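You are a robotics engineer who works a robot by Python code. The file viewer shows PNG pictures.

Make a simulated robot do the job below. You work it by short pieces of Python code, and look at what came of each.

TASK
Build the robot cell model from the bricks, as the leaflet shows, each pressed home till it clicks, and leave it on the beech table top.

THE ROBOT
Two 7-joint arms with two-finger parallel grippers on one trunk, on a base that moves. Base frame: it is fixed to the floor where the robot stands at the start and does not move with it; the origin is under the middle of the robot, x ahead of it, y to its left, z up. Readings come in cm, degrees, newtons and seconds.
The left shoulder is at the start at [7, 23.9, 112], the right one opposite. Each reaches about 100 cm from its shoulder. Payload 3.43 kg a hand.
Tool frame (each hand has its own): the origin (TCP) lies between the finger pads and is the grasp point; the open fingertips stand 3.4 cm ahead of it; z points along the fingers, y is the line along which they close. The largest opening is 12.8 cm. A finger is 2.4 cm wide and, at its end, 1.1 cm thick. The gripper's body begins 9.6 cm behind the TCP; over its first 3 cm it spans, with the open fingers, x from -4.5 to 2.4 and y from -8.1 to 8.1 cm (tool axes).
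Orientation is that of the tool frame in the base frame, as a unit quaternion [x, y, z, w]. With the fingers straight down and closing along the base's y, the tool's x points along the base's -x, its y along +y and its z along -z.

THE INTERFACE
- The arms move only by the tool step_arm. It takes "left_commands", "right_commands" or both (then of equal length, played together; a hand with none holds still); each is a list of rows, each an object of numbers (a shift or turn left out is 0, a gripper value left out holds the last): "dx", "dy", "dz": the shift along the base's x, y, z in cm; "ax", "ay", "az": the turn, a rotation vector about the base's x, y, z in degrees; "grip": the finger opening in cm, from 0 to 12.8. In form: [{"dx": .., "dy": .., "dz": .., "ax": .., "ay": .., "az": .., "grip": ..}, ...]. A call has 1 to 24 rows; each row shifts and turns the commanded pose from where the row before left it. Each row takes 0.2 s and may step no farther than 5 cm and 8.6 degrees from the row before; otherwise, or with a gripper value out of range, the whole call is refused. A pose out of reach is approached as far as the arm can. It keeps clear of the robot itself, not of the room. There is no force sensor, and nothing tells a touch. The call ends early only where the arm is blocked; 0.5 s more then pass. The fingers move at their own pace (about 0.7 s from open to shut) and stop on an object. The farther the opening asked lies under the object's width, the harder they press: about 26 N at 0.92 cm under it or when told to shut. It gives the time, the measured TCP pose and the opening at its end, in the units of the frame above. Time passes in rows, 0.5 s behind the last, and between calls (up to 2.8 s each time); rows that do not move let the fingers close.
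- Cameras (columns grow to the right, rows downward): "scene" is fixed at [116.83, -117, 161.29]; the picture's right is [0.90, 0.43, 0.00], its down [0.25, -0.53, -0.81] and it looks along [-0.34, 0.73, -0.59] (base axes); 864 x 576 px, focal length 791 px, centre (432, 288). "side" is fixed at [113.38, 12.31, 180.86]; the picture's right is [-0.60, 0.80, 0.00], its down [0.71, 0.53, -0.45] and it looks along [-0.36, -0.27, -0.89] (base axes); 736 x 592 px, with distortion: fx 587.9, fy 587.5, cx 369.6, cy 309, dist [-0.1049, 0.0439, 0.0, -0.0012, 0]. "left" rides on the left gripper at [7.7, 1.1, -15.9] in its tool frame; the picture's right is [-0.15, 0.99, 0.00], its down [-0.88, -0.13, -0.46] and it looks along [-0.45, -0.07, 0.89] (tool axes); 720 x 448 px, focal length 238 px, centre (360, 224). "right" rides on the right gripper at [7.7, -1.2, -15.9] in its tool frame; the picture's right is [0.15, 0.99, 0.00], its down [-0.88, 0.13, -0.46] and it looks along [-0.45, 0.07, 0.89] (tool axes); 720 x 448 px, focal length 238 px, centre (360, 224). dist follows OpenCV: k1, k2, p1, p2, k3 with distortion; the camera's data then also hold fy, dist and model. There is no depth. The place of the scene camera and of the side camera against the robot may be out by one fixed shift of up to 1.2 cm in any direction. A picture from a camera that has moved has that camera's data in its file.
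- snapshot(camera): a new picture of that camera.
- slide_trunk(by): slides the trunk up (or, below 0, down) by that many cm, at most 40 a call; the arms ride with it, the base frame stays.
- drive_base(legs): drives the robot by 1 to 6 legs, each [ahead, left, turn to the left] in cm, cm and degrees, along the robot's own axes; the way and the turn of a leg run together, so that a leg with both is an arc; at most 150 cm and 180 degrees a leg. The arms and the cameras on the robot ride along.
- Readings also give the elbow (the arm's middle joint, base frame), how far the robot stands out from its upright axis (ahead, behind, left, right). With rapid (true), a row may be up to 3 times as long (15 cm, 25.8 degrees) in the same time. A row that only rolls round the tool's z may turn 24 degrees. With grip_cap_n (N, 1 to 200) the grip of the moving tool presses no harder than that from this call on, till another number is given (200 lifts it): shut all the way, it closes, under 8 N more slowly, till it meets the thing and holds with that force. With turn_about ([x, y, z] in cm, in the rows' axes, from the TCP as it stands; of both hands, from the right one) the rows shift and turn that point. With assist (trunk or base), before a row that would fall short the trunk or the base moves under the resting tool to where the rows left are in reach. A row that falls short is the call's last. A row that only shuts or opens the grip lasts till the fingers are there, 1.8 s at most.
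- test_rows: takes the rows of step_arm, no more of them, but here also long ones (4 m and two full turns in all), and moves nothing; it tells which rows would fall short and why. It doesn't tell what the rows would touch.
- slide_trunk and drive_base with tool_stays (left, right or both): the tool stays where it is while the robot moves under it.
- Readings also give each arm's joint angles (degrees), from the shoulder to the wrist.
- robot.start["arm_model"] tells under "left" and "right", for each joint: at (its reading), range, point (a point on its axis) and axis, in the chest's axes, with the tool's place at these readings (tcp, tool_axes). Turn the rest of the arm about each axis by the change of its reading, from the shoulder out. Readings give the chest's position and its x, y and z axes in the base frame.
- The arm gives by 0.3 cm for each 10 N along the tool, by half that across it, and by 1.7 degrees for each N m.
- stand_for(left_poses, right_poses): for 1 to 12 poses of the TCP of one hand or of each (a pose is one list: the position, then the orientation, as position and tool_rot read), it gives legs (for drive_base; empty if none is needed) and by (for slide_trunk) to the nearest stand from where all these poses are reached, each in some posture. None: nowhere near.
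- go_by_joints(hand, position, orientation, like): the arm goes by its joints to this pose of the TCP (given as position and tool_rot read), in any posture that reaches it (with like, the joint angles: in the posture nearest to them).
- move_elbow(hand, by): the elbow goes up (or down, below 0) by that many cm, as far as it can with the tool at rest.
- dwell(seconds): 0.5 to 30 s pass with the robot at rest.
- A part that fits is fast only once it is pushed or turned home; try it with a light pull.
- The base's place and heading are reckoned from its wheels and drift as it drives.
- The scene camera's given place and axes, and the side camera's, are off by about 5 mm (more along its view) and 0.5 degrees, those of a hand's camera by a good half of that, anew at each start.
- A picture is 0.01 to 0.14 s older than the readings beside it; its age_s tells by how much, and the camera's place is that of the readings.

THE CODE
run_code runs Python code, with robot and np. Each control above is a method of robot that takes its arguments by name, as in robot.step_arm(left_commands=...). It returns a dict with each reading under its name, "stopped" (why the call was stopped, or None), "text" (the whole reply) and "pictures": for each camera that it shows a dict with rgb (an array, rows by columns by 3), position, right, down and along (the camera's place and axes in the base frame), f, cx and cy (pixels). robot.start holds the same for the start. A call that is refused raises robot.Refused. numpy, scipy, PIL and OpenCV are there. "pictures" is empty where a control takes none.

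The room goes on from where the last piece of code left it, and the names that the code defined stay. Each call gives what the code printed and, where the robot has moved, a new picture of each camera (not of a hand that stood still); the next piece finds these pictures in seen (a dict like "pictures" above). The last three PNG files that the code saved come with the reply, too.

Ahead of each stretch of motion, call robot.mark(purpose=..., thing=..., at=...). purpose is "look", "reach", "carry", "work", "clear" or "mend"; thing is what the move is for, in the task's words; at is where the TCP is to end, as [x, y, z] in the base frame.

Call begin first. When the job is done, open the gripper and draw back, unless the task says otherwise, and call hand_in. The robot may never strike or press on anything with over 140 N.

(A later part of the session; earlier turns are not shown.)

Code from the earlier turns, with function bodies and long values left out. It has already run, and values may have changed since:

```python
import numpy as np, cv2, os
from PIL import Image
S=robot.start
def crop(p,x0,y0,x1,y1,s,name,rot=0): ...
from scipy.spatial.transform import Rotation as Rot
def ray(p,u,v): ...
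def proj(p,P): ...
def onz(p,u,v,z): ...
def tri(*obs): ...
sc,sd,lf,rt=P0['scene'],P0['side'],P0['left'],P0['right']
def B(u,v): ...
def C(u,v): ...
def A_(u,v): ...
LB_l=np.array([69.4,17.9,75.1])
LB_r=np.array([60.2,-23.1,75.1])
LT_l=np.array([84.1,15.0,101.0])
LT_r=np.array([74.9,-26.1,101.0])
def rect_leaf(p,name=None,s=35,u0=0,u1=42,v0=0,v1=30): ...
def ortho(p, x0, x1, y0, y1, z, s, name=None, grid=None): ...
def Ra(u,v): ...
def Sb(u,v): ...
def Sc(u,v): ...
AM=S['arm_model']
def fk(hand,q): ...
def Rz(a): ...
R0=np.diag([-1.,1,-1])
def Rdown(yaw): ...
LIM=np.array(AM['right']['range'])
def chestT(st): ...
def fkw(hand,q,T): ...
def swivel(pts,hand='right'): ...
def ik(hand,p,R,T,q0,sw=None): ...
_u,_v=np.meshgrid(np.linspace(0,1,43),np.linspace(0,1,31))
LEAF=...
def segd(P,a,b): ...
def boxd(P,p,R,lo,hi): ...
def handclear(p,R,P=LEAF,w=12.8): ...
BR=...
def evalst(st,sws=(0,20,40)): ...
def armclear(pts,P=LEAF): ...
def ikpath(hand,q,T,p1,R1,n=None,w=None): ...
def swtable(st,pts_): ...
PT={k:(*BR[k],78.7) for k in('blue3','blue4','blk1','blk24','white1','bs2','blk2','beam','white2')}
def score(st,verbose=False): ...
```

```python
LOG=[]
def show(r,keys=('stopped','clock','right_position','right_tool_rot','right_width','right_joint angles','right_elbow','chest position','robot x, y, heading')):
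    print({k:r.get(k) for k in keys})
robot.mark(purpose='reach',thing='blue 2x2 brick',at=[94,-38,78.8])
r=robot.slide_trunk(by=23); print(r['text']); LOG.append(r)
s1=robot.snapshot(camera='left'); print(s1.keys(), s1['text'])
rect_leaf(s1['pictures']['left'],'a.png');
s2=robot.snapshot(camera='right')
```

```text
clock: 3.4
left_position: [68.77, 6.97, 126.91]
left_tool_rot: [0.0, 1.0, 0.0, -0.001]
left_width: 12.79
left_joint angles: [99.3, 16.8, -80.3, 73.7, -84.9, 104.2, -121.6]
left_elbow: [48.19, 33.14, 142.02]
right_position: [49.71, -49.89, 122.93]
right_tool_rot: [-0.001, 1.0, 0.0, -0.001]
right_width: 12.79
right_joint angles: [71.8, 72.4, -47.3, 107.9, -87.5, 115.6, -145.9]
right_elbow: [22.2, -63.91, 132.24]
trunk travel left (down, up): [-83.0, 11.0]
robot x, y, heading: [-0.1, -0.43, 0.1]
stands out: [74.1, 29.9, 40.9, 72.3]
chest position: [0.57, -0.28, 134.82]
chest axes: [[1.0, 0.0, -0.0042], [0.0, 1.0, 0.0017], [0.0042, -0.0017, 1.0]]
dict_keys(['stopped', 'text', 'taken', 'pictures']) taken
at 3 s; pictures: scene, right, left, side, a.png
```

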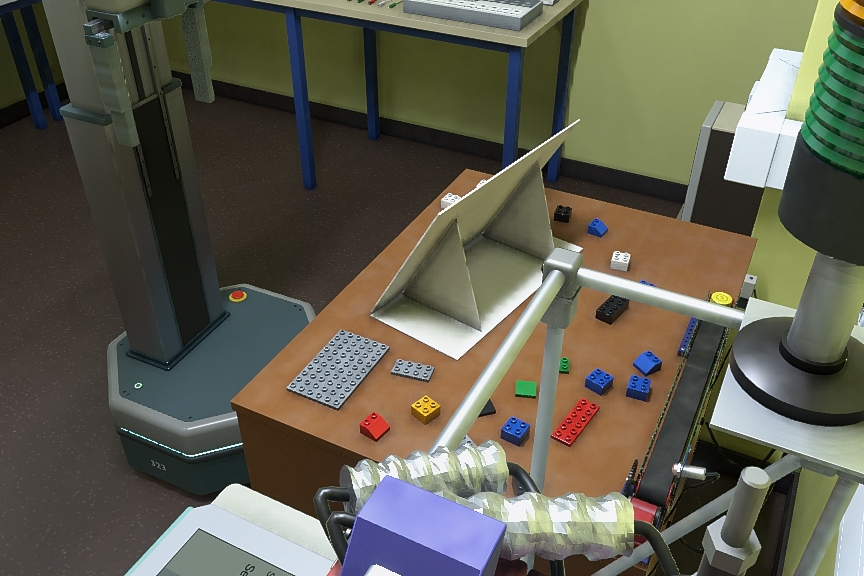

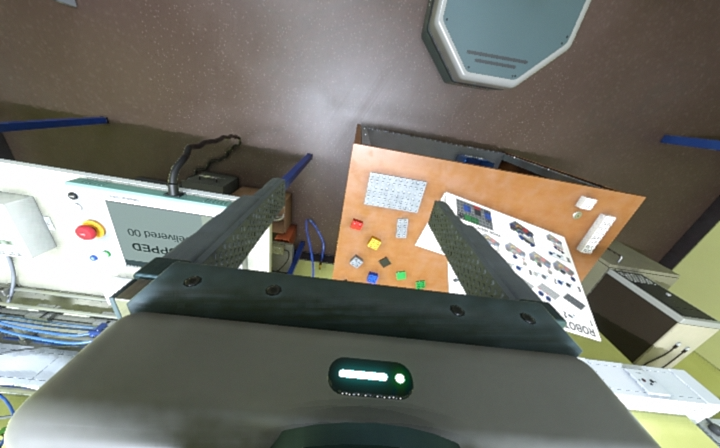

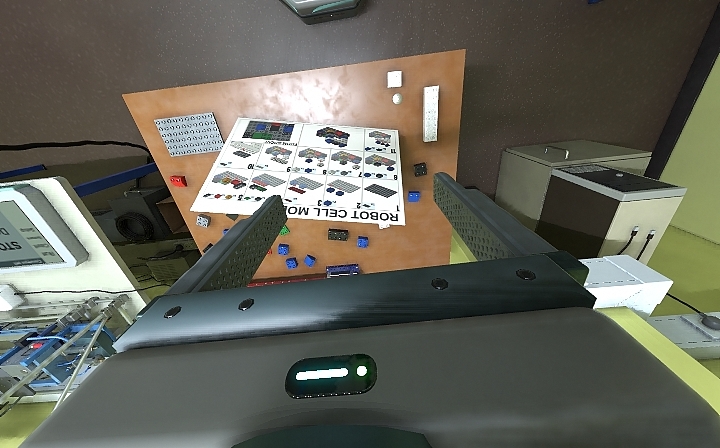

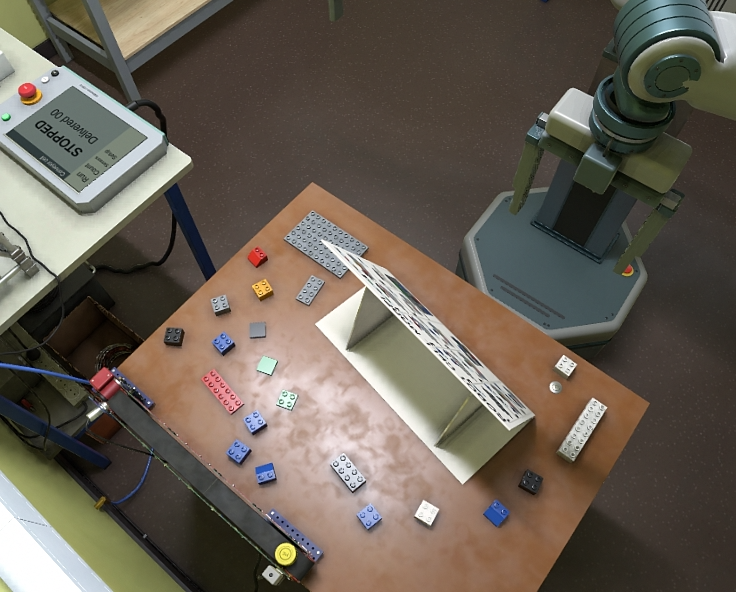

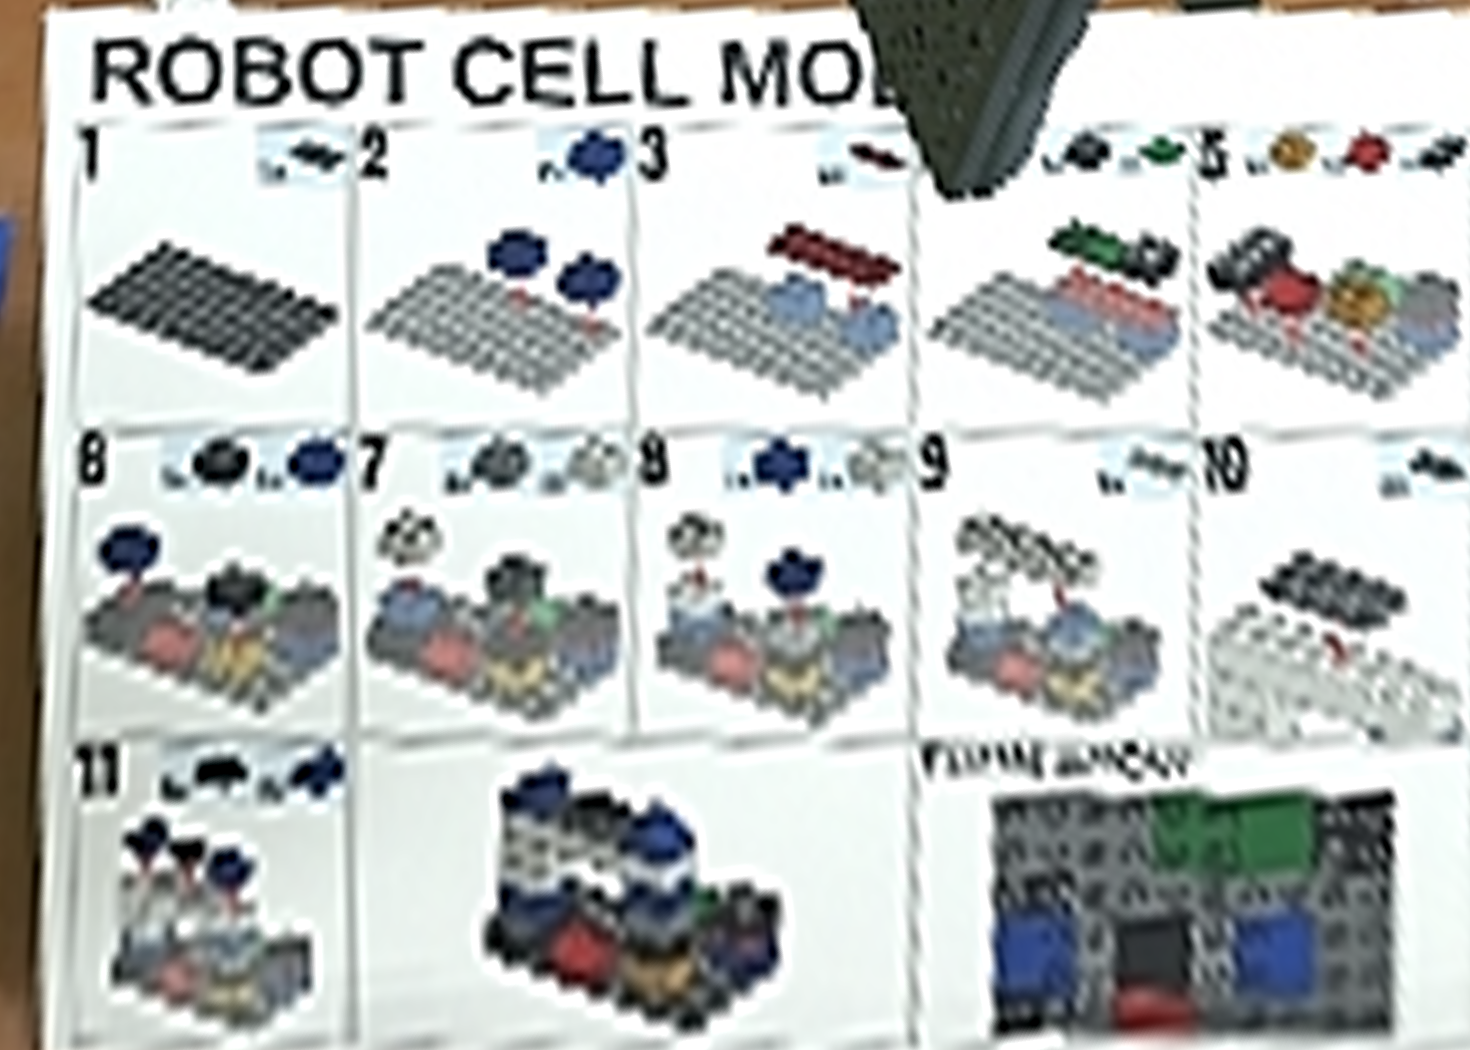

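```python
PRE={'left':s1['pictures']['left'],'right':s2['pictures']['right']}
r=robot.drive_base(legs=[[17.76,-10.25,44.9]]); print(r['text']); LOG.append(r)
```

```text
clock: 6.3
left_position: [64.45, 50.09, 126.87]
left_tool_rot: [-0.377, 0.926, 0.0, -0.002]
left_width: 12.79
left_joint angles: [99.3, 16.6, -80.3, 73.5, -84.8, 104.3, -121.7]
left_elbow: [31.53, 55.04, 142.14]
right_position: [90.44, -3.83, 122.96]
right_tool_rot: [-0.376, 0.927, 0.001, -0.002]
right_width: 12.79
right_joint angles: [71.8, 72.3, -47.3, 107.9, -87.5, 115.7, -145.9]
right_elbow: [80.61, -33.05, 132.26]
trunk travel left (down, up): [-82.9, 11.1]
robot x, y, heading: [20.06, -2.86, 44.4]
stands out: [74.3, 29.9, 40.8, 72.3]
chest position: [20.6, -2.53, 134.83]
chest axes: [[0.7168, 0.6973, -0.0048], [-0.6973, 0.7168, 0.0017], [0.0046, 0.0021, 1.0]]
at 6 s; pictures: scene, right, left, side
```

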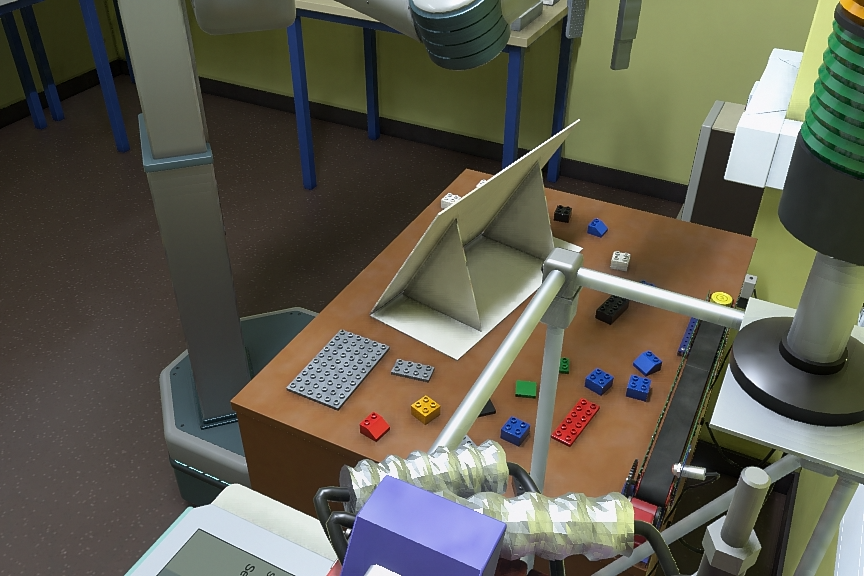

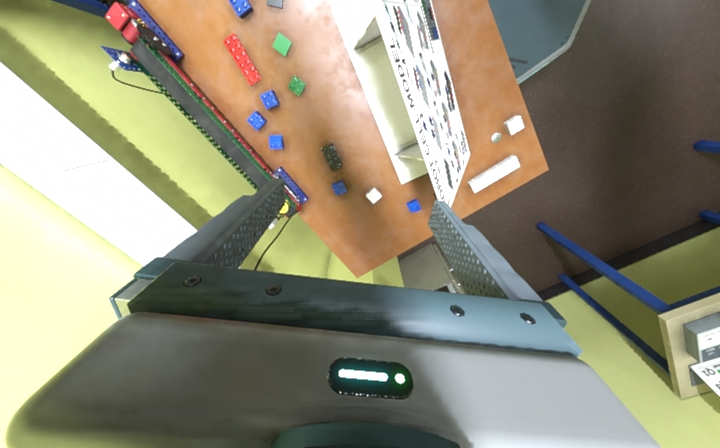

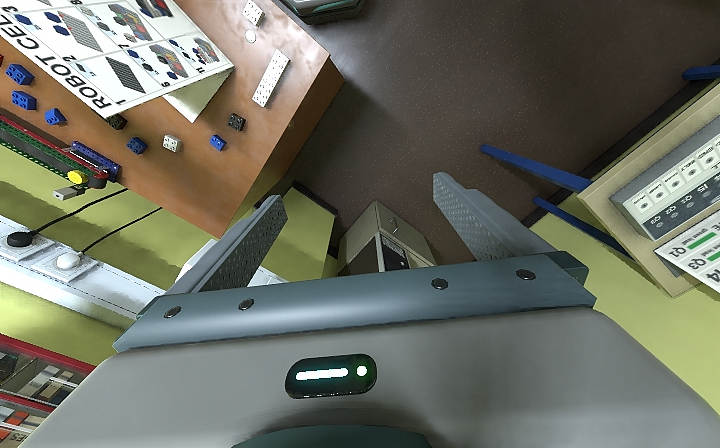

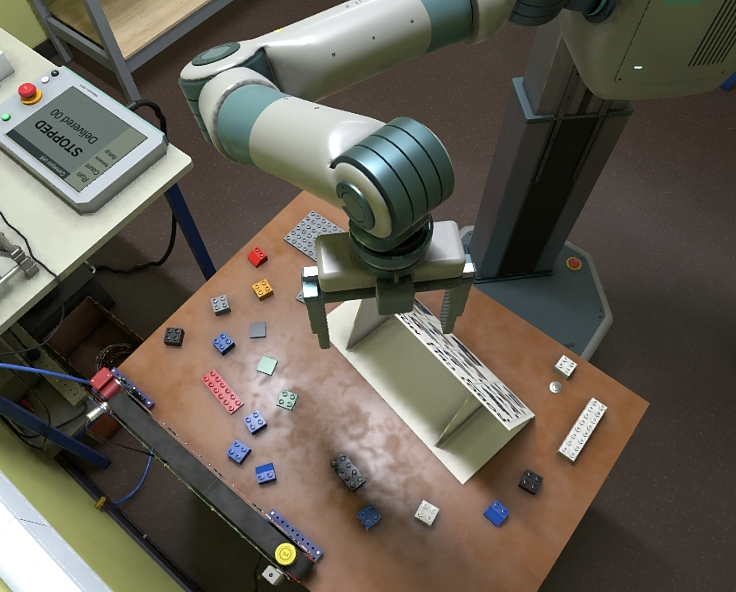

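```python
from scipy.optimize import minimize
from scipy.ndimage import map_coordinates, gaussian_filter
G=dict(P=1.6,H=1.92,HP=.64,SR=.47,SH=.36,GAP=.01,LIP=.35)
def mesh(kind,nx,ny):
    P=G['P'];a=nx*P/2-G['GAP'];b=ny*P/2-G['GAP'];h=G['HP'] if kind in('plate','tile') else G['H']
    if kind=='slope': prof=[(-a,0),(a,0),(a,G['LIP']),(0,h),(-a,h)]   # falls toward +x
    else: prof=[(-a,0),(a,0),(a,h),(-a,h)]
    n=len(prof); V=np.array([(x,-b,z) for x,z in prof]+[(x,b,z) for x,z in prof])
    F=[list(range(n)),list(range(2*n-1,n-1,-1))]+[[i,i+n,(i+1)%n+n,(i+1)%n] for i in range(n)]
    st=[] if kind=='tile' else [((i-(nx-1)/2)*P,(j-(ny-1)/2)*P,h) for i in range(nx) for j in range(ny) if not(kind=='slope' and i==nx-1)]
    N=[];c=V.mean(0)
    for f in F:
        nn=np.cross(V[f[1]]-V[f[0]],V[f[2]]-V[f[1]]);nn/=np.linalg.norm(nn)
        if nn@(V[f[0]]-c)<0: nn=-nn
        N.append(nn)
    return V,F,np.array(N),np.array(st).reshape(-1,3)
def samples(shape,camloc,step=.15,studs=True):
    V,F,N,st=mesh(*shape); vis=[N[i]@(camloc-V[f[0]])>0.03*np.linalg.norm(camloc-V[f[0]]) for i,f in enumerate(F)]
    E={}
    for i,f in enumerate(F):
        for k in range(len(f)): E.setdefault(tuple(sorted((f[k],f[(k+1)%len(f)]))),[]).append(i)
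    Ps=[];Ts=[];Ks=[]
    for (i,j),fs in E.items():
        nv=sum(vis[f] for f in fs)
        if nv==0: continue
        L=np.linalg.norm(V[j]-V[i]);n=max(2,int(L/step));t=(np.arange(n)+.5)/n;t=t[(t*L>.12)&((1-t)*L>.12)]
        Ps+=list(V[i]+t[:,None]*(V[j]-V[i]));Ts+=[(V[j]-V[i])/L]*len(t);Ks+=[0 if nv==1 else 1]*len(t)
    if studs:
      for s in st:
        for a in np.arange(16)*np.pi/8:
            Ps.append(s+[G['SR']*np.cos(a),G['SR']*np.sin(a),G['SH']]);Ts.append(np.array([-np.sin(a),np.cos(a),0]));Ks.append(2)
    return np.array(Ps),np.array(Ts),np.array(Ks)
def grads(p,sig):
    key=('g',sig)
    if key not in p:
        im=np.sqrt(p['rgb'].astype(np.float32)/255)*255
        p[key]=(np.stack([gaussian_filter(im[...,c],sig,order=(0,1)) for c in range(3)]),np.stack([gaussian_filter(im[...,c],sig,order=(1,0)) for c in range(3)]))
    return p[key]
def edgeval(p,W,Tw,sig):
    uv=proj(p,W);t=proj(p,W+.02*Tw)-uv;t/=np.linalg.norm(t,axis=1)[:,None]+1e-9
    gx,gy=grads(p,sig);co=[uv[:,1],uv[:,0]]
    g=np.stack([map_coordinates(gx[c],co,order=1)*t[:,1]-map_coordinates(gy[c],co,order=1)*t[:,0] for c in range(3)])
    return np.sqrt((g**2).sum(0))
def fit2d(p,shape,x,y,z,yaw,sigs=(2,1,.7),ws=(1,.7,.4),keep=None):
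    v=np.array([x,y,yaw*.03])
    for sig in sigs:
        Pm,Tm,K=samples(shape,Rz(v[2]/.03).T@(p['position']-[v[0],v[1],z]))
        if keep is not None:
            m=keep(Pm@Rz(v[2]/.03).T+[v[0],v[1],z]);Pm,Tm,K=Pm[m],Tm[m],K[m]
        w=np.array(ws)[K]*(1 if sig<1.5 else (K<2))
        def f(u):
            R=Rz(u[2]/.03);return -(w*edgeval(p,Pm@R.T+[u[0],u[1],z],Tm@R.T,sig)**.7).sum()/w.sum()
        o=minimize(f,v,method='Nelder-Mead',options=dict(initial_simplex=np.vstack([v,v+np.eye(3)*.08*sig]),xatol=2e-3,fatol=1e-4));v=o.x
    return np.array([v[0],v[1],v[2]/.03]),-o.fun
def overlay(p,items,name=None,s=6,pad=14,box=None):
    uvs=[proj(p,samples(sh,R.T@(p['position']-t),.2)[0]@R.T+t) for sh,t,R in items];a=np.vstack(uvs)
    x0,y0=np.floor(a.min(0)-pad).astype(int);x1,y1=np.ceil(a.max(0)+pad).astype(int)
    if box: x0,y0,x1,y1=box
    im=np.array(Image.fromarray(p['rgb']).crop((x0,y0,x1,y1)).resize(((x1-x0)*s,(y1-y0)*s),Image.BICUBIC))
    for u,v in a: cv2.circle(im,(int(((u-x0+.5)*s-.5)*16),int(((v-y0+.5)*s-.5)*16)),14,(255,0,255),-1,cv2.LINE_AA,4)
    if name: Image.fromarray(im).save(name)
    return im
b22=('brick',2,2);sl=('slope',2,2)
PARTS={'blue1':(b22,93.7,-38.2,-3),'blue2':(b22,102,-22.8,-12),'blue3':(b22,107.7,-21.5,3),'blue4':(b22,102.6,4,-8),'red6':(('plate',6,2),101,-31.4,81),
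'blk1':(b22,98.6,-46.9,30),'blk24':(('brick',4,2),98.8,-3.5,78),'white1':(b22,96.3,11.6,3),'bs1':(sl,107.7,-14.8,-125),'bs2':(sl,89.2,21.4,-5),'blk2':(b22,81.1,23.4,2),
'beam':(('brick',8,2),67.2,26.4,-1),'white2':(b22,58.1,17.9,0),'gplate':(('plate',4,2),74.9,-31.7,8),'rs':(sl,75,-45.8,-3),'orange':(b22,80.1,-39.8,-12),'grey':(b22,88,-44.4,-30),
'btile':(('tile',2,2),87.9,-34.2,42),'gtile':(('tile',2,2),92.3,-27.8,14),'green':(('plate',2,2),95.2,-20.3,15),'base':(('plate',10,6),63.9,-36.4,89)}
SIDE={}
for n,(sh,x,y,a) in PARTS.items():
    v,sc_=fit2d(sd,sh,x,y,75,a,sigs=(1.2,.7));SIDE[n]=v;print(n,v,round(sc_,1),end='; ')
overlay(sd,[(PARTS[n][0],np.array([v[0],v[1],75]),Rz(v[2])) for n,v in SIDE.items()],'a.png',s=3);
```

```text
blue1 [ 93.71 -38.15  -9.09] 12.5; blue2 [101.81 -22.61 -17.6 ] 12.4; blue3 [107.63 -21.42   0.86] 11.7; blue4 [102.43   4.02 -16.92] 9.1; red6 [100.96 -31.91  79.63] 8.0; blk1 [ 98.52 -47.11  34.58] 14.0; blk24 [98.72 -3.41 74.1 ] 11.3; white1 [96.1  11.63  5.6 ] 13.0; bs1 [ 107.61  -15.07 -125.57] 13.8; bs2 [89.11 21.42 -7.12] 10.1; blk2 [80.97 23.54  5.21] 10.0; beam [67.07 26.51 -1.88] 14.0; white2 [57.99 17.88 -3.23] 14.0; gplate [ 75.2  -32.31   9.02] 6.5; rs [ 74.81 -46.23 -12.55] 12.8; orange [ 79.98 -39.89 -22.03] 12.1; grey [ 87.83 -44.45 -30.97] 11.3; btile [ 87.37 -34.79  42.31] 7.7; gtile [ 91.7  -28.81  17.09] 10.6; green [ 95.37 -20.56  17.39] 6.1; base [ 63.02 -36.96  88.89] 8.2;
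at 6 s; pictures: a.png
```

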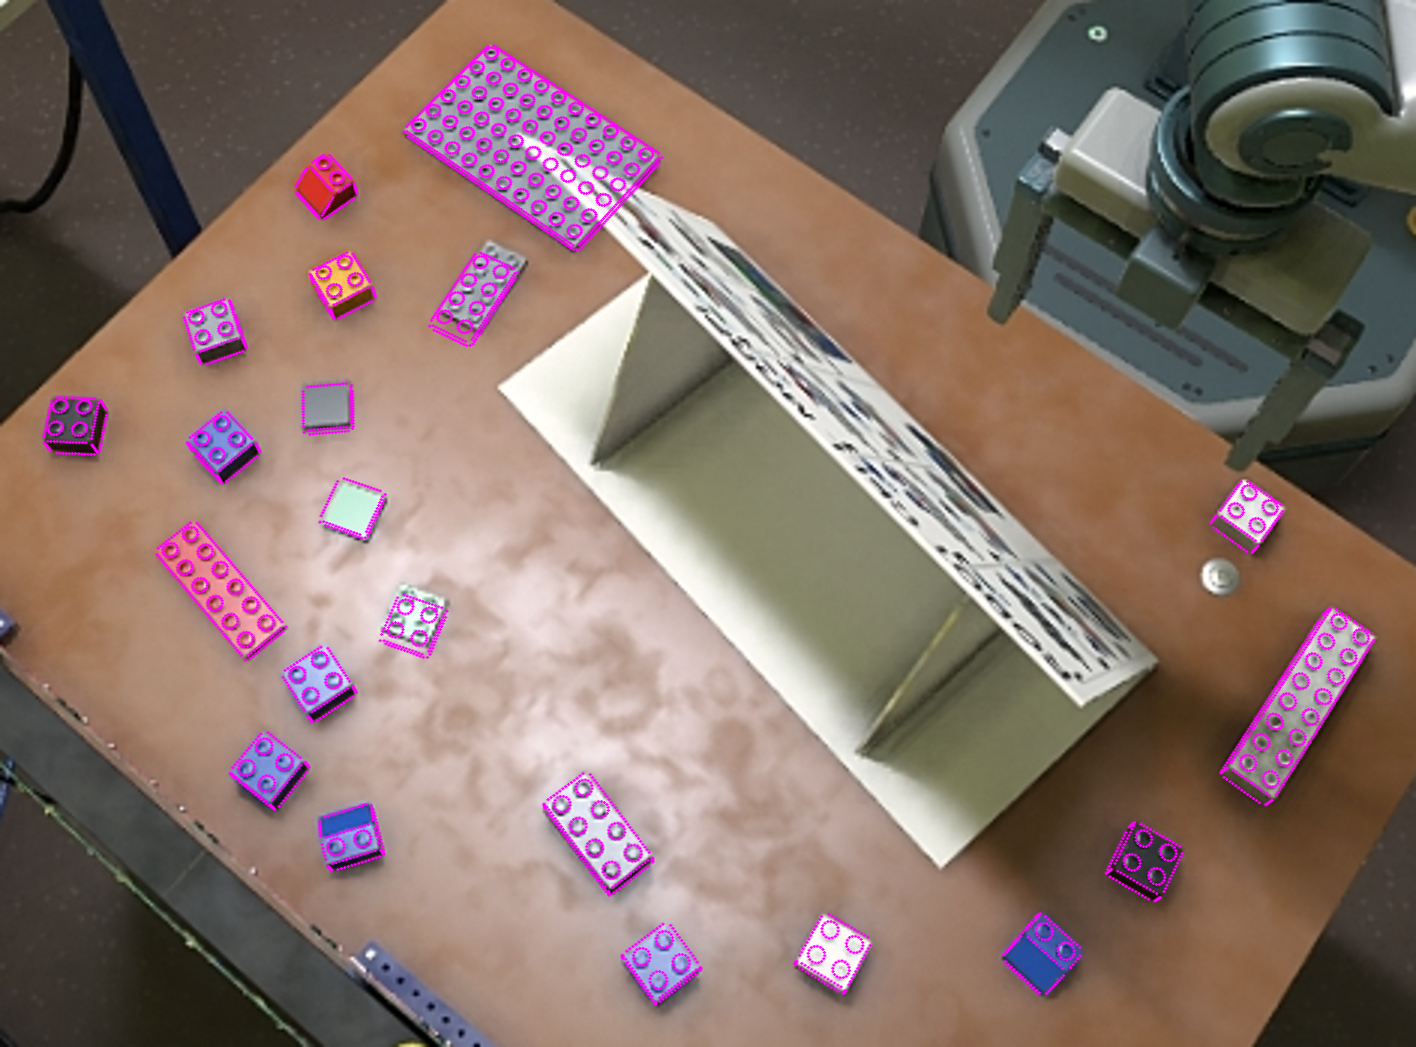

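```python
for n,(x,y,a) in dict(gplate=(73.7,-32.5,9),green=(94.8,-20.7,17)).items():
    SIDE[n],s_=fit2d(sd,PARTS[n][0],x,y,75,a,sigs=(1.,.7));print(n,SIDE[n],s_)
LAST=LOG[-1]
def pose(r=None):
    r=r or LAST; return np.array(r['right_position'],float),Rot.from_quat(r['right_tool_rot']).as_matrix()
def yawof(R): M=R@R0.T; return np.degrees(np.arctan2(M[1,0]-M[0,1],M[0,0]+M[1,1]))
def tiltof(R): return np.degrees(np.array([-R[0,2],-R[1,2]]))  # lean of the hand's top toward +x,+y
def curT(r=None):
    r=r or LAST; return np.array(r['chest position'],float),np.array(r['chest axes'],float).T
CMD=dict(p=pose()[0],R=pose()[1],g=12.8)
def plan(way,vmax=4.7,wmax=8.,acc=1.6,blend=6.,vend=.5):
    """way: list of (pos,R or None,grip or None); smooth path from CMD"""
    P=[CMD['p']]+[np.array(w[0],float) for w in way]; n=len(P)
    # polyline with rounded corners
    pts=[P[0]];knot=[0]
    for i in range(1,n-1):
        a,b=P[i-1]-P[i],P[i+1]-P[i];la,lb=np.linalg.norm(a),np.linalg.norm(b)
        ra=min(blend,la*(.5 if i>1 else .7));rb=min(blend,lb*(.5 if i<n-2 else .7))
        A=P[i]+a/la*ra;Bq=P[i]+b/lb*rb
        for t in np.linspace(0,1,8)[1:-1]: pts.append(pts[-1]+(A-pts[-1])*(1/7)/(1-t+1/7))
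        for k,t in enumerate(np.linspace(0,1,13)):
            pts.append((1-t)**2*A+2*t*(1-t)*P[i]+t*t*Bq)
            if k==6: knot.append(len(pts)-1)
    p_=pts[-1]
    for t in np.linspace(0,1,12)[1:]: pts.append(p_+(P[-1]-p_)*t)
    knot.append(len(pts)-1);pts=np.array(pts)
    s=np.r_[0,np.cumsum(np.linalg.norm(np.diff(pts,axis=0),axis=1)+1e-6)]
    Rs=[(0.,CMD['R'])]+[(s[knot[i+1]],w[1]) for i,w in enumerate(way) if w[1] is not None]
    Gs=[(0.,CMD['g'])]+[(s[knot[i+1]],w[2]) for i,w in enumerate(way) if len(w)>2 and w[2] is not None]
    def Rat(u):
        for (s0,Ra),(s1,Rb) in zip(Rs,Rs[1:]):
            if u<=s1: return Rot.from_rotvec(Rot.from_matrix(Rb@Ra.T).as_rotvec()*(u-s0)/(s1-s0)).as_matrix()@Ra
        return Rs[-1][1]
    u=np.linspace(0,s[-1],300);du=u[1];RR=[Rat(x) for x in u]
    dw=np.r_[[np.degrees(Rot.from_matrix(RR[i+1]@RR[i].T).magnitude()) for i in range(299)],0]/du
    v=np.minimum(vmax,wmax/(dw+1e-9));v[0]=min(v[0],.8);v[-1]=min(v[-1],vend)
    for i in range(1,300): v[i]=min(v[i],np.sqrt(v[i-1]**2+2*acc*du))
    for i in range(298,-1,-1): v[i]=min(v[i],np.sqrt(v[i+1]**2+2*acc*.7*du))
    t=np.r_[0,np.cumsum(du/((v[1:]+v[:-1])/2))];N=max(1,int(np.ceil(t[-1])))
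    us=np.interp(np.linspace(0,t[-1],N+1)[1:],t,u)
    return [(np.array([np.interp(x,s,pts[:,k]) for k in range(3)]),Rat(x),float(np.interp(x,[g[0] for g in Gs],[g[1] for g in Gs]))) for x in us]
def torows(path):
    p,R,g=CMD['p'],CMD['R'],CMD['g'];rows=[]
    for p1,R1,g1 in path:
        d=p1-p;a=np.degrees(Rot.from_matrix(R1@R.T).as_rotvec())
        row=dict(dx=float(d[0]),dy=float(d[1]),dz=float(d[2]),ax=float(a[0]),ay=float(a[1]),az=float(a[2]))
        if abs(g1-g)>1e-6: row['grip']=float(np.clip(g1,0,12.8))
        rows.append(row);p,R,g=p1,R1,g1
    return rows
def sim(path,q=None,verbose=True):
    T=curT();q=np.array(q if q is not None else LAST['right_joint angles'],float);worst={};mm=99
    for p,R,g in path:
        q,e=ik('right',p,R,T,q);pts=fkw('right',q,T)[2]
        for k,v in {**armclear(pts),**handclear(p,R,w=max(g,3.2))}.items(): worst[k]=round(float(min(worst.get(k,99),v)),1)
        m=np.minimum(q-LIM[:,0],LIM[:,1]-q)
        if m.min()<mm: mm=m.min();jm=m.argmin()+1
    if verbose: print('rows',len(path),'clear',worst,'margin',round(mm),'j',jm,'end q',np.round(q),'swivel',round(swivel(pts)),'err',round(e,2))
    return q
def run(path,**kw):
    global LAST
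    rows=torows(path)
    nch=int(np.ceil(len(rows)/24));k=int(np.ceil(len(rows)/nch))
    for i in range(0,len(rows),k):
        r=robot.step_arm(right_commands=rows[i:i+k],**kw);LAST=r;LOG.append({a:b for a,b in r.items() if a!='pictures'})
        p,R,g=path[min(i+k,len(rows))-1];CMD.update(p=p,R=R,g=g)
        if r['stopped']: print('STOPPED',r['stopped']);break
    p,R=pose()
    print(f"t{r['clock']} pos {p} err {p-CMD['p']} yaw {yawof(R):.2f} tilt {tiltof(R)} w {r['right_width']} q {np.round(r['right_joint angles']).astype(int)} sw {swivel(fkw('right',r['right_joint angles'],curT())[2]):.0f} chest {r['chest position'][2]}")
    return r
path=plan([([102.4,4,90],Rdown(-17),5.0),([102.4,4,84],None,None)])
sim(path);print(robot.test_rows(right_commands=torows(path))['text'])
print(np.array([np.r_[p,yawof(R),g] for p,R,g in path]))
```

```text
gplate [ 73.81 -32.55   8.02] 8.448576832016814
green [ 94.93 -20.73  14.55] 8.513175971472364
rows 12 clear {'up': 9.6, 'fore': 10.7, 'fing': 11.3, 'body': 15.0, 'cam': 10.4, 'fl': 14.8} margin 1 j 6 end q [  49.   49.  -58.   62. -113.   77. -110.] swivel -12 err 0.01
every row is in reach
[[ 90.95  -3.5  121.55  41.51  12.46]
 [ 91.96  -2.83 118.76  36.26  11.79]
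 [ 93.41  -1.89 114.79  28.77  10.84]
 [ 94.9   -0.91 110.66  21.     9.85]
 [ 96.4    0.07 106.53  13.22   8.85]
 [ 97.9    1.05 102.4    5.45   7.86]
 [ 99.4    2.04  98.27  -2.32   6.87]
 [100.87   3.    94.13 -10.09   5.88]
 [101.93   3.69  90.17 -17.     5.  ]
 [102.35   3.97  87.08 -17.     5.  ]
 [102.4    4.    85.02 -17.     5.  ]
 [102.4    4.    84.   -17.     5.  ]]
at 6 s; pictures: scene, side
```

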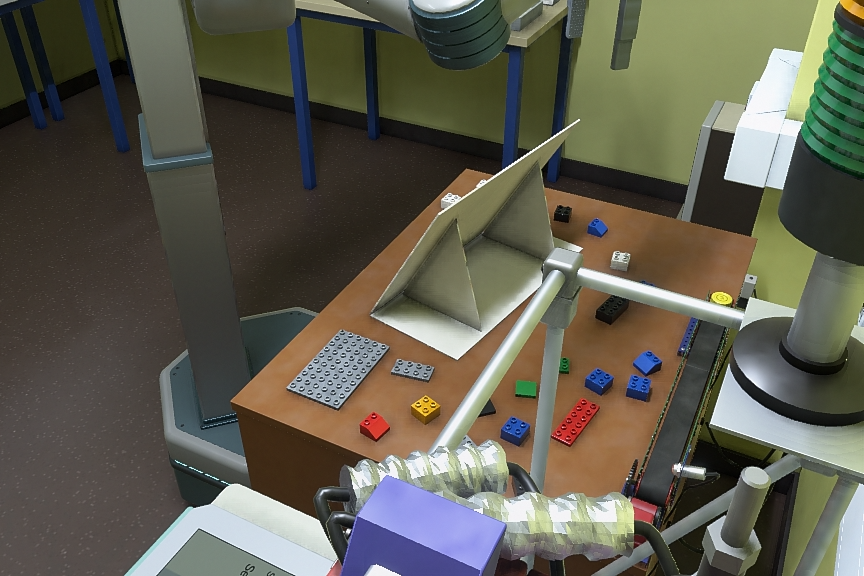

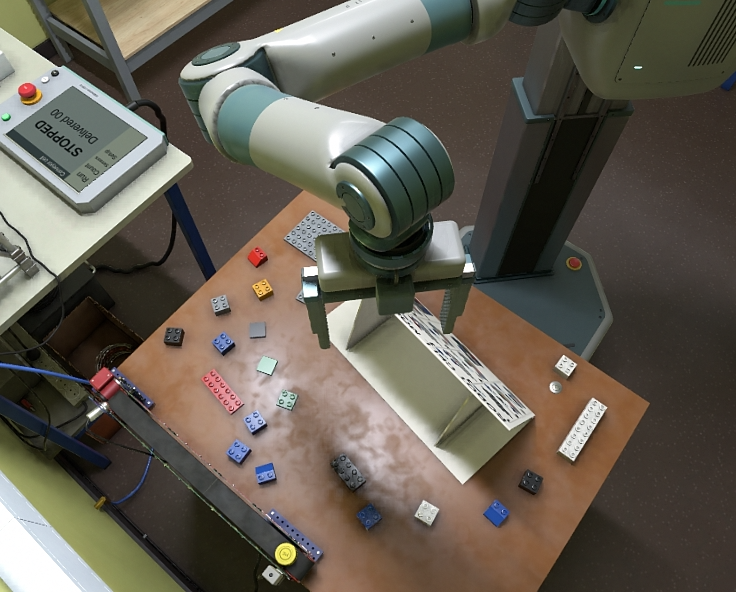

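```python
VIEWS=[]
def snap(tag):
    p=robot.snapshot(camera='right')['pictures']['right'];t,R=pose()
    p['tp']=t;p['tR']=R;p['tag']=tag;p['w']=LAST['right_width'];VIEWS.append(p);return p
p=snap('stand')
print('cam in tool',p['tR'].T@(p['position']-p['tp']),p['tR'].T@p['right'],p['tR'].T@p['down'],p['tR'].T@p['along'])
robot.mark(purpose='reach',thing='blue 2x2 brick',at=[102.4,4,79])
r=run(plan([([102.4,4,90],Rdown(-17),5.0),([102.4,4,85],None,None)]))
print(r['text']); print(r['pictures'].keys())
p=snap('h_blue4')
np.set_printoptions(precision=4)
print('cam in tool',p['tR'].T@(p['position']-p['tp']),p['tR'].T@p['right'],p['tR'].T@p['down'],p['tR'].T@p['along'],p['position'],p['right'])
np.set_printoptions(precision=2)
overlay(p,[(PARTS[n][0],np.array([*SIDE[n][:2],75]),Rz(SIDE[n][2])) for n in('blue4','blk24','white1')],'a.png',s=5);
```

```text
cam in tool [  7.72  -1.23 -15.94] [0.15 0.99 0.  ] [-0.88  0.13 -0.45] [-0.45  0.07  0.89]
t10.2 pos [102.32   3.94  85.03] err [-0.08 -0.06  0.03] yaw -16.91 tilt [0.07 0.45] w 5.11 q [  53   52  -66   66 -108   76 -107] sw -5 chest 134.79
clock: 10.2
left_position: [64.4, 50.14, 126.95]
left_tool_rot: [-0.377, 0.926, 0.0, -0.001]
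left_width: 12.79
left_joint angles: [99.4, 16.7, -80.3, 73.7, -84.8, 104.3, -121.6]
left_elbow: [31.53, 55.04, 142.14]
right_position: [102.32, 3.94, 85.03]
right_tool_rot: [0.147, 0.989, -0.004, 0.0]
right_width: 5.11
right_joint angles: [53.0, 51.6, -65.9, 65.6, -108.2, 75.6, -107.3]
right_elbow: [81.14, -20.94, 118.49]
right joints allow a turn about the tool's z of: [290.0, -60.0]
trunk travel left (down, up): [-82.9, 11.1]
robot x, y, heading: [20.06, -2.86, 44.4]
stands out: [74.1, 29.9, 40.9, 63.8]
chest position: [20.57, -2.52, 134.79]
chest axes: [[0.717, 0.6971, -0.0046], [-0.6971, 0.717, 0.0015], [0.0043, 0.0022, 1.0]]
dict_keys([])
cam in tool [  7.6926  -1.1649 -16.0703] [ 0.1466  0.9893 -0.0014] [-0.8795  0.1297 -0.4579] [-0.4529  0.0683  0.889 ] [ 94.64   5.19 101.1 ] [ 0.1475  0.9891 -0.0066]
at 10 s; pictures: scene, right, side, a.png
```

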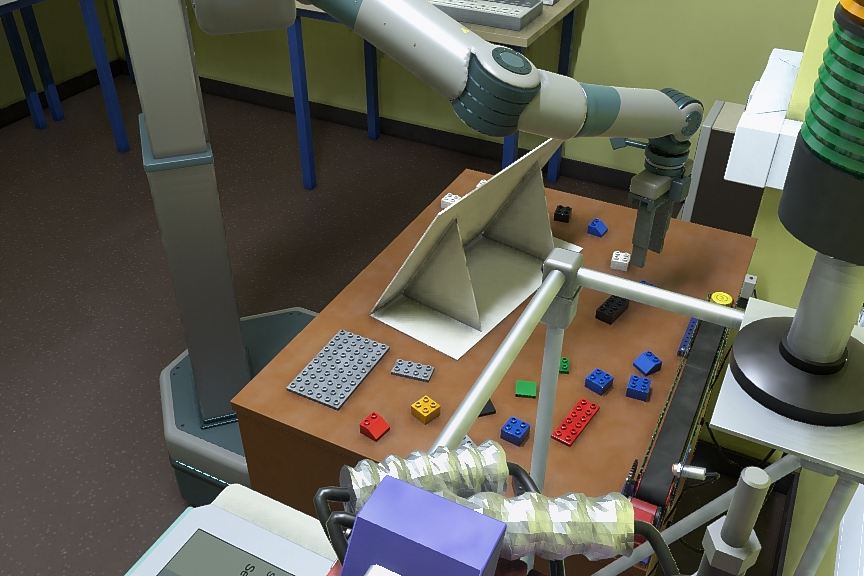

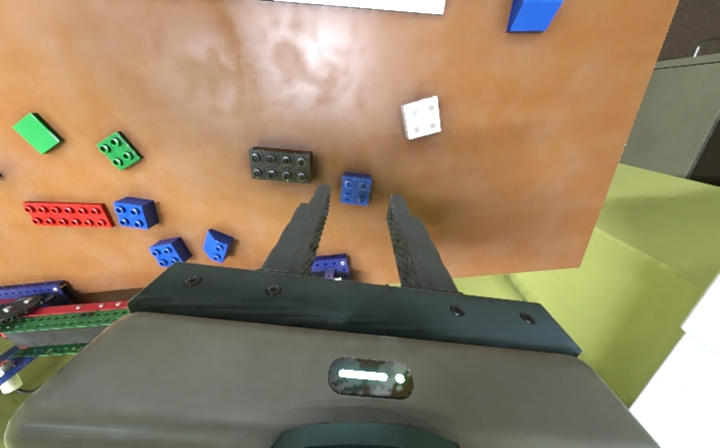

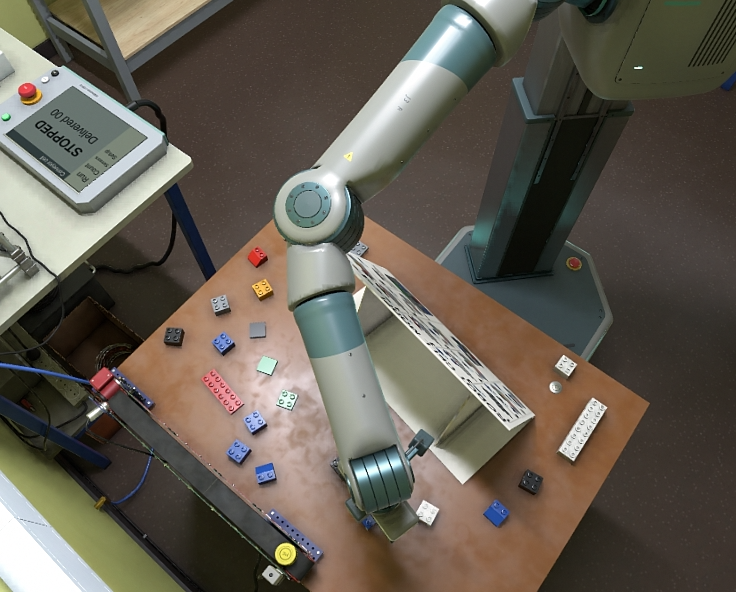

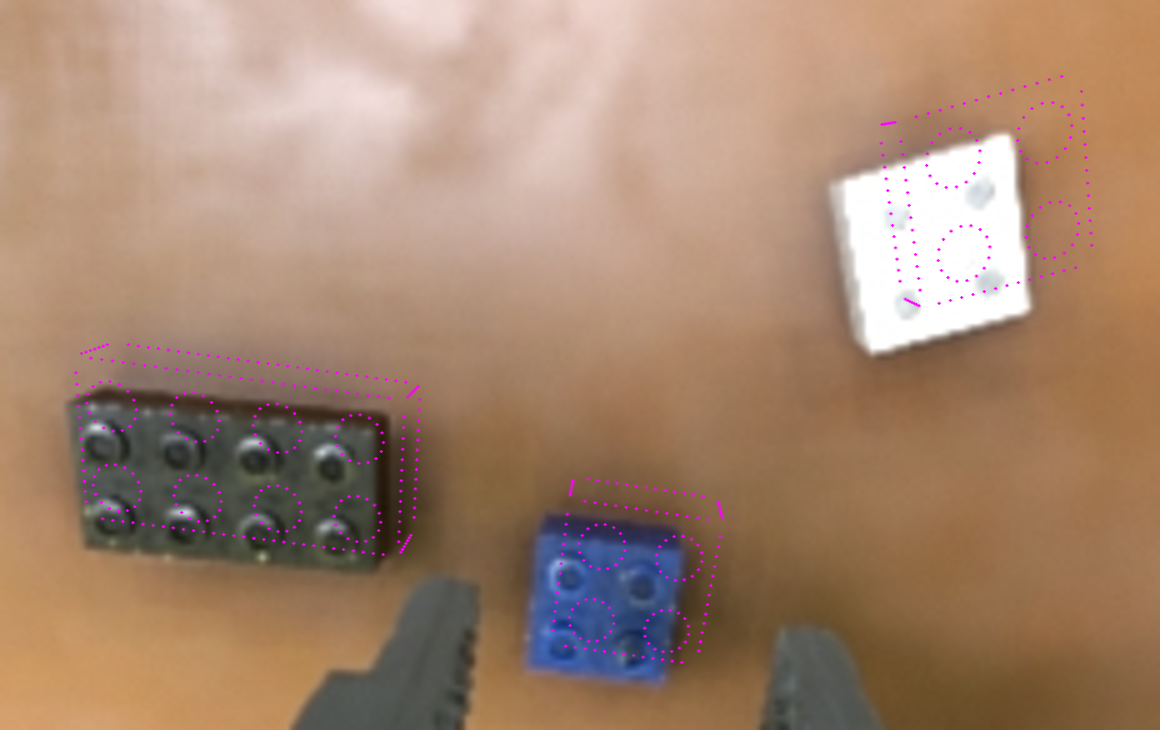

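```python
for i in range(2):
    q_=robot.snapshot(camera='right')['pictures']['right'];print(q_['position'],q_['along'].tolist(),q_['age_s'])
for v in [rt,PRE['right'],VIEWS[0],VIEWS[1]]: print(v['position'].tolist(),v['right'].tolist(),v['along'].tolist())
GRIPMASK=np.zeros((448,720),np.uint8)
cv2.fillPoly(GRIPMASK,[np.array([(0,400),(125,300),(175,259),(300,268),(545,297),(585,350),(660,448),(0,448)])],1)
def visible(p,W,w=None):
    uv=proj(p,W);h,wd=p['rgb'].shape[:2]
    ok=(uv[:,0]>3)&(uv[:,0]<wd-4)&(uv[:,1]>3)&(uv[:,1]<h-4)&((W-p['position'])@p['along']>1)
    if 'mask' in p:
        i=np.clip(np.round(uv[:,1]).astype(int),0,h-1);j=np.clip(np.round(uv[:,0]).astype(int),0,wd-1);ok&=p['mask'][i,j]==0
    return ok
def groupfit(p,names,x0,poses,z=75,sigs=(4,2.5,1.5,.8)):
    Ws=[];Ts=[]
    for n in names:
        R=Rz(poses[n][2]);t=np.array([*poses[n][:2],z]);Pm,Tm,K=samples(PARTS[n][0],R.T@(p['position']-t),.3,False)
        Ws.append(Pm@R.T+t);Ts.append(Tm@R.T)
    W=np.vstack(Ws);T=np.vstack(Ts);c=W.mean(0);v=np.array(x0,float)
    def tr(u): R=Rot.from_rotvec(u[3:]*.05).as_matrix();return (W-c)@R.T+c+u[:3],T@R.T
    for sig in sigs:
        def f(u):
            a,b=tr(u);return -(edgeval(p,a,b,sig)**.7).mean()
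        v=minimize(f,v,method='Nelder-Mead',options=dict(initial_simplex=np.vstack([v,v+np.eye(6)*.1*sig]),xatol=2e-3,fatol=1e-4,maxfev=3000)).x
    print('shift',v[:3],'rot deg',np.degrees(v[3:]*.05),'about',c,'score',-f(v))
    R=Rot.from_rotvec(v[3:]*.05).as_matrix()
    return [(PARTS[n][0],R@(np.array([*poses[n][:2],z])-c)+c+v[:3],R@Rz(poses[n][2])) for n in names]
names=['blue4','blk24','white1','blue2','blue3','bs1','red6','green','gtile']
it=groupfit(VIEWS[1],names,[.7,-.7,-1,0,0,0],SIDE)
for n,i in zip(names,it): print(n,i[1])
overlay(VIEWS[1],it,'a.png',s=3,pad=5);
it=groupfit(VIEWS[0],names+['beam','white2'],[.7,-.7,-1,0,0,0],SIDE,sigs=(2.5,1.5,.8))
```

```text
[ 94.64   5.19 101.1 ] [0.4521, -0.0734, -0.889] 0.017
[ 94.64   5.19 101.1 ] [0.4521, -0.0734, -0.889] 0.017
[42.01, -51.13, 116.08] [-0.1483, 0.9889, 0.002] [0.4495, 0.0691, -0.8906]
[42.11, -51.1, 138.98] [-0.148, 0.989, 0.0011] [0.4485, 0.068, -0.8912]
[85.83, -10.1, 138.92] [-0.7947, 0.607, 0.0026] [0.2725, 0.3605, -0.8921]
[94.64, 5.19, 101.1] [0.1475, 0.9891, -0.0066] [0.4521, -0.0734, -0.889]
shift [ 0.76 -0.91 -1.03] rot deg [ 0.38 -0.02 -0.1 ] about [100.39 -15.29  75.95] score 9.808105915792737
blue4 [103.22   3.11  74.09]
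blk24 [99.49 -4.31 74.04]
white1 [96.9  10.73 74.14]
blue2 [102.55 -23.52  73.92]
blue3 [108.37 -22.33  73.93]
bs1 [108.36 -15.99  73.97]
red6 [101.69 -32.82  73.86]
green [ 95.67 -21.63  73.93]
gtile [ 92.44 -29.7   73.88]
shift [ 0.53 -1.06 -0.88] rot deg [ 0.72 -0.26  0.1 ] about [91.33 -4.83 76.01] score 9.111585815359332
at 10 s; pictures: a.png
```

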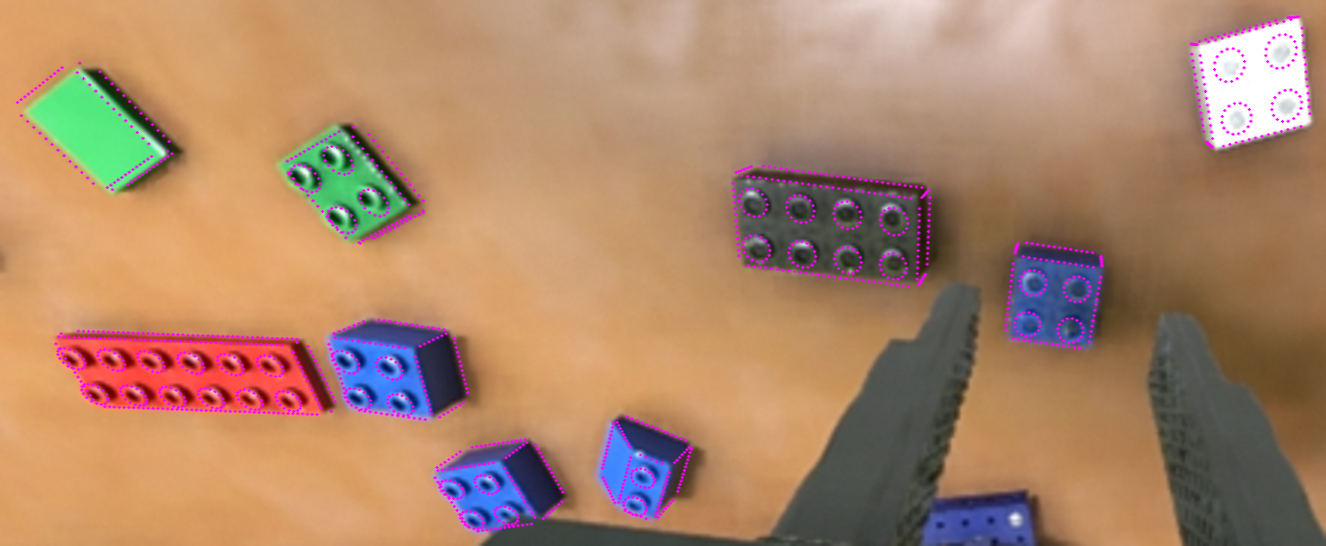

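```python
CT=np.array([7.68,-1.2,-15.93])
_a=np.array([-.4505,.0675,.8902]);_r=np.array([.1478,.989,0]);_a/=np.linalg.norm(_a);_r-=_a*(_r@_a);_r/=np.linalg.norm(_r)
CR=np.stack([_r,np.cross(_a,_r),_a],1)   # camera axes in tool
def toolcam(rgb,ct=None,cr=None):
    ct=CT if ct is None else ct;cr=CR if cr is None else cr
    return dict(rgb=rgb,position=ct,right=cr[:,0],down=cr[:,1],along=cr[:,2],f=238.4,cx=360.,cy=224.)
def drawpts(p,W,box,s,lines=()):
    x0,y0,x1,y1=box
    im=np.array(Image.fromarray(p['rgb']).crop(box).resize(((x1-x0)*s,(y1-y0)*s),Image.BICUBIC))
    im=(255*(im/255.)**.6).astype(np.uint8)
    for u,v in proj(p,W): cv2.circle(im,(int(((u-x0+.5)*s-.5)*16),int(((v-y0+.5)*s-.5)*16)),20,(255,0,255),-1,cv2.LINE_AA,4)
    return im
def fingerpts(w): return np.array([(x,sg*(w/2+t),z) for sg in(-1,1) for x in(-1.2,1.2) for t in(0,1.1) for z in np.arange(3.4,-6 if t==0 else 0,-.5)])
ims=[drawpts(toolcam(v['rgb']),fingerpts(v['w']),(230,170,490,290),5) for v in VIEWS[:2]]
Image.fromarray(np.vstack(ims)).save('a.png')
crop(seen['scene'],600,120,720,290,6,'b.png')
```

```text
at 10 s; pictures: a.png, b.png
```

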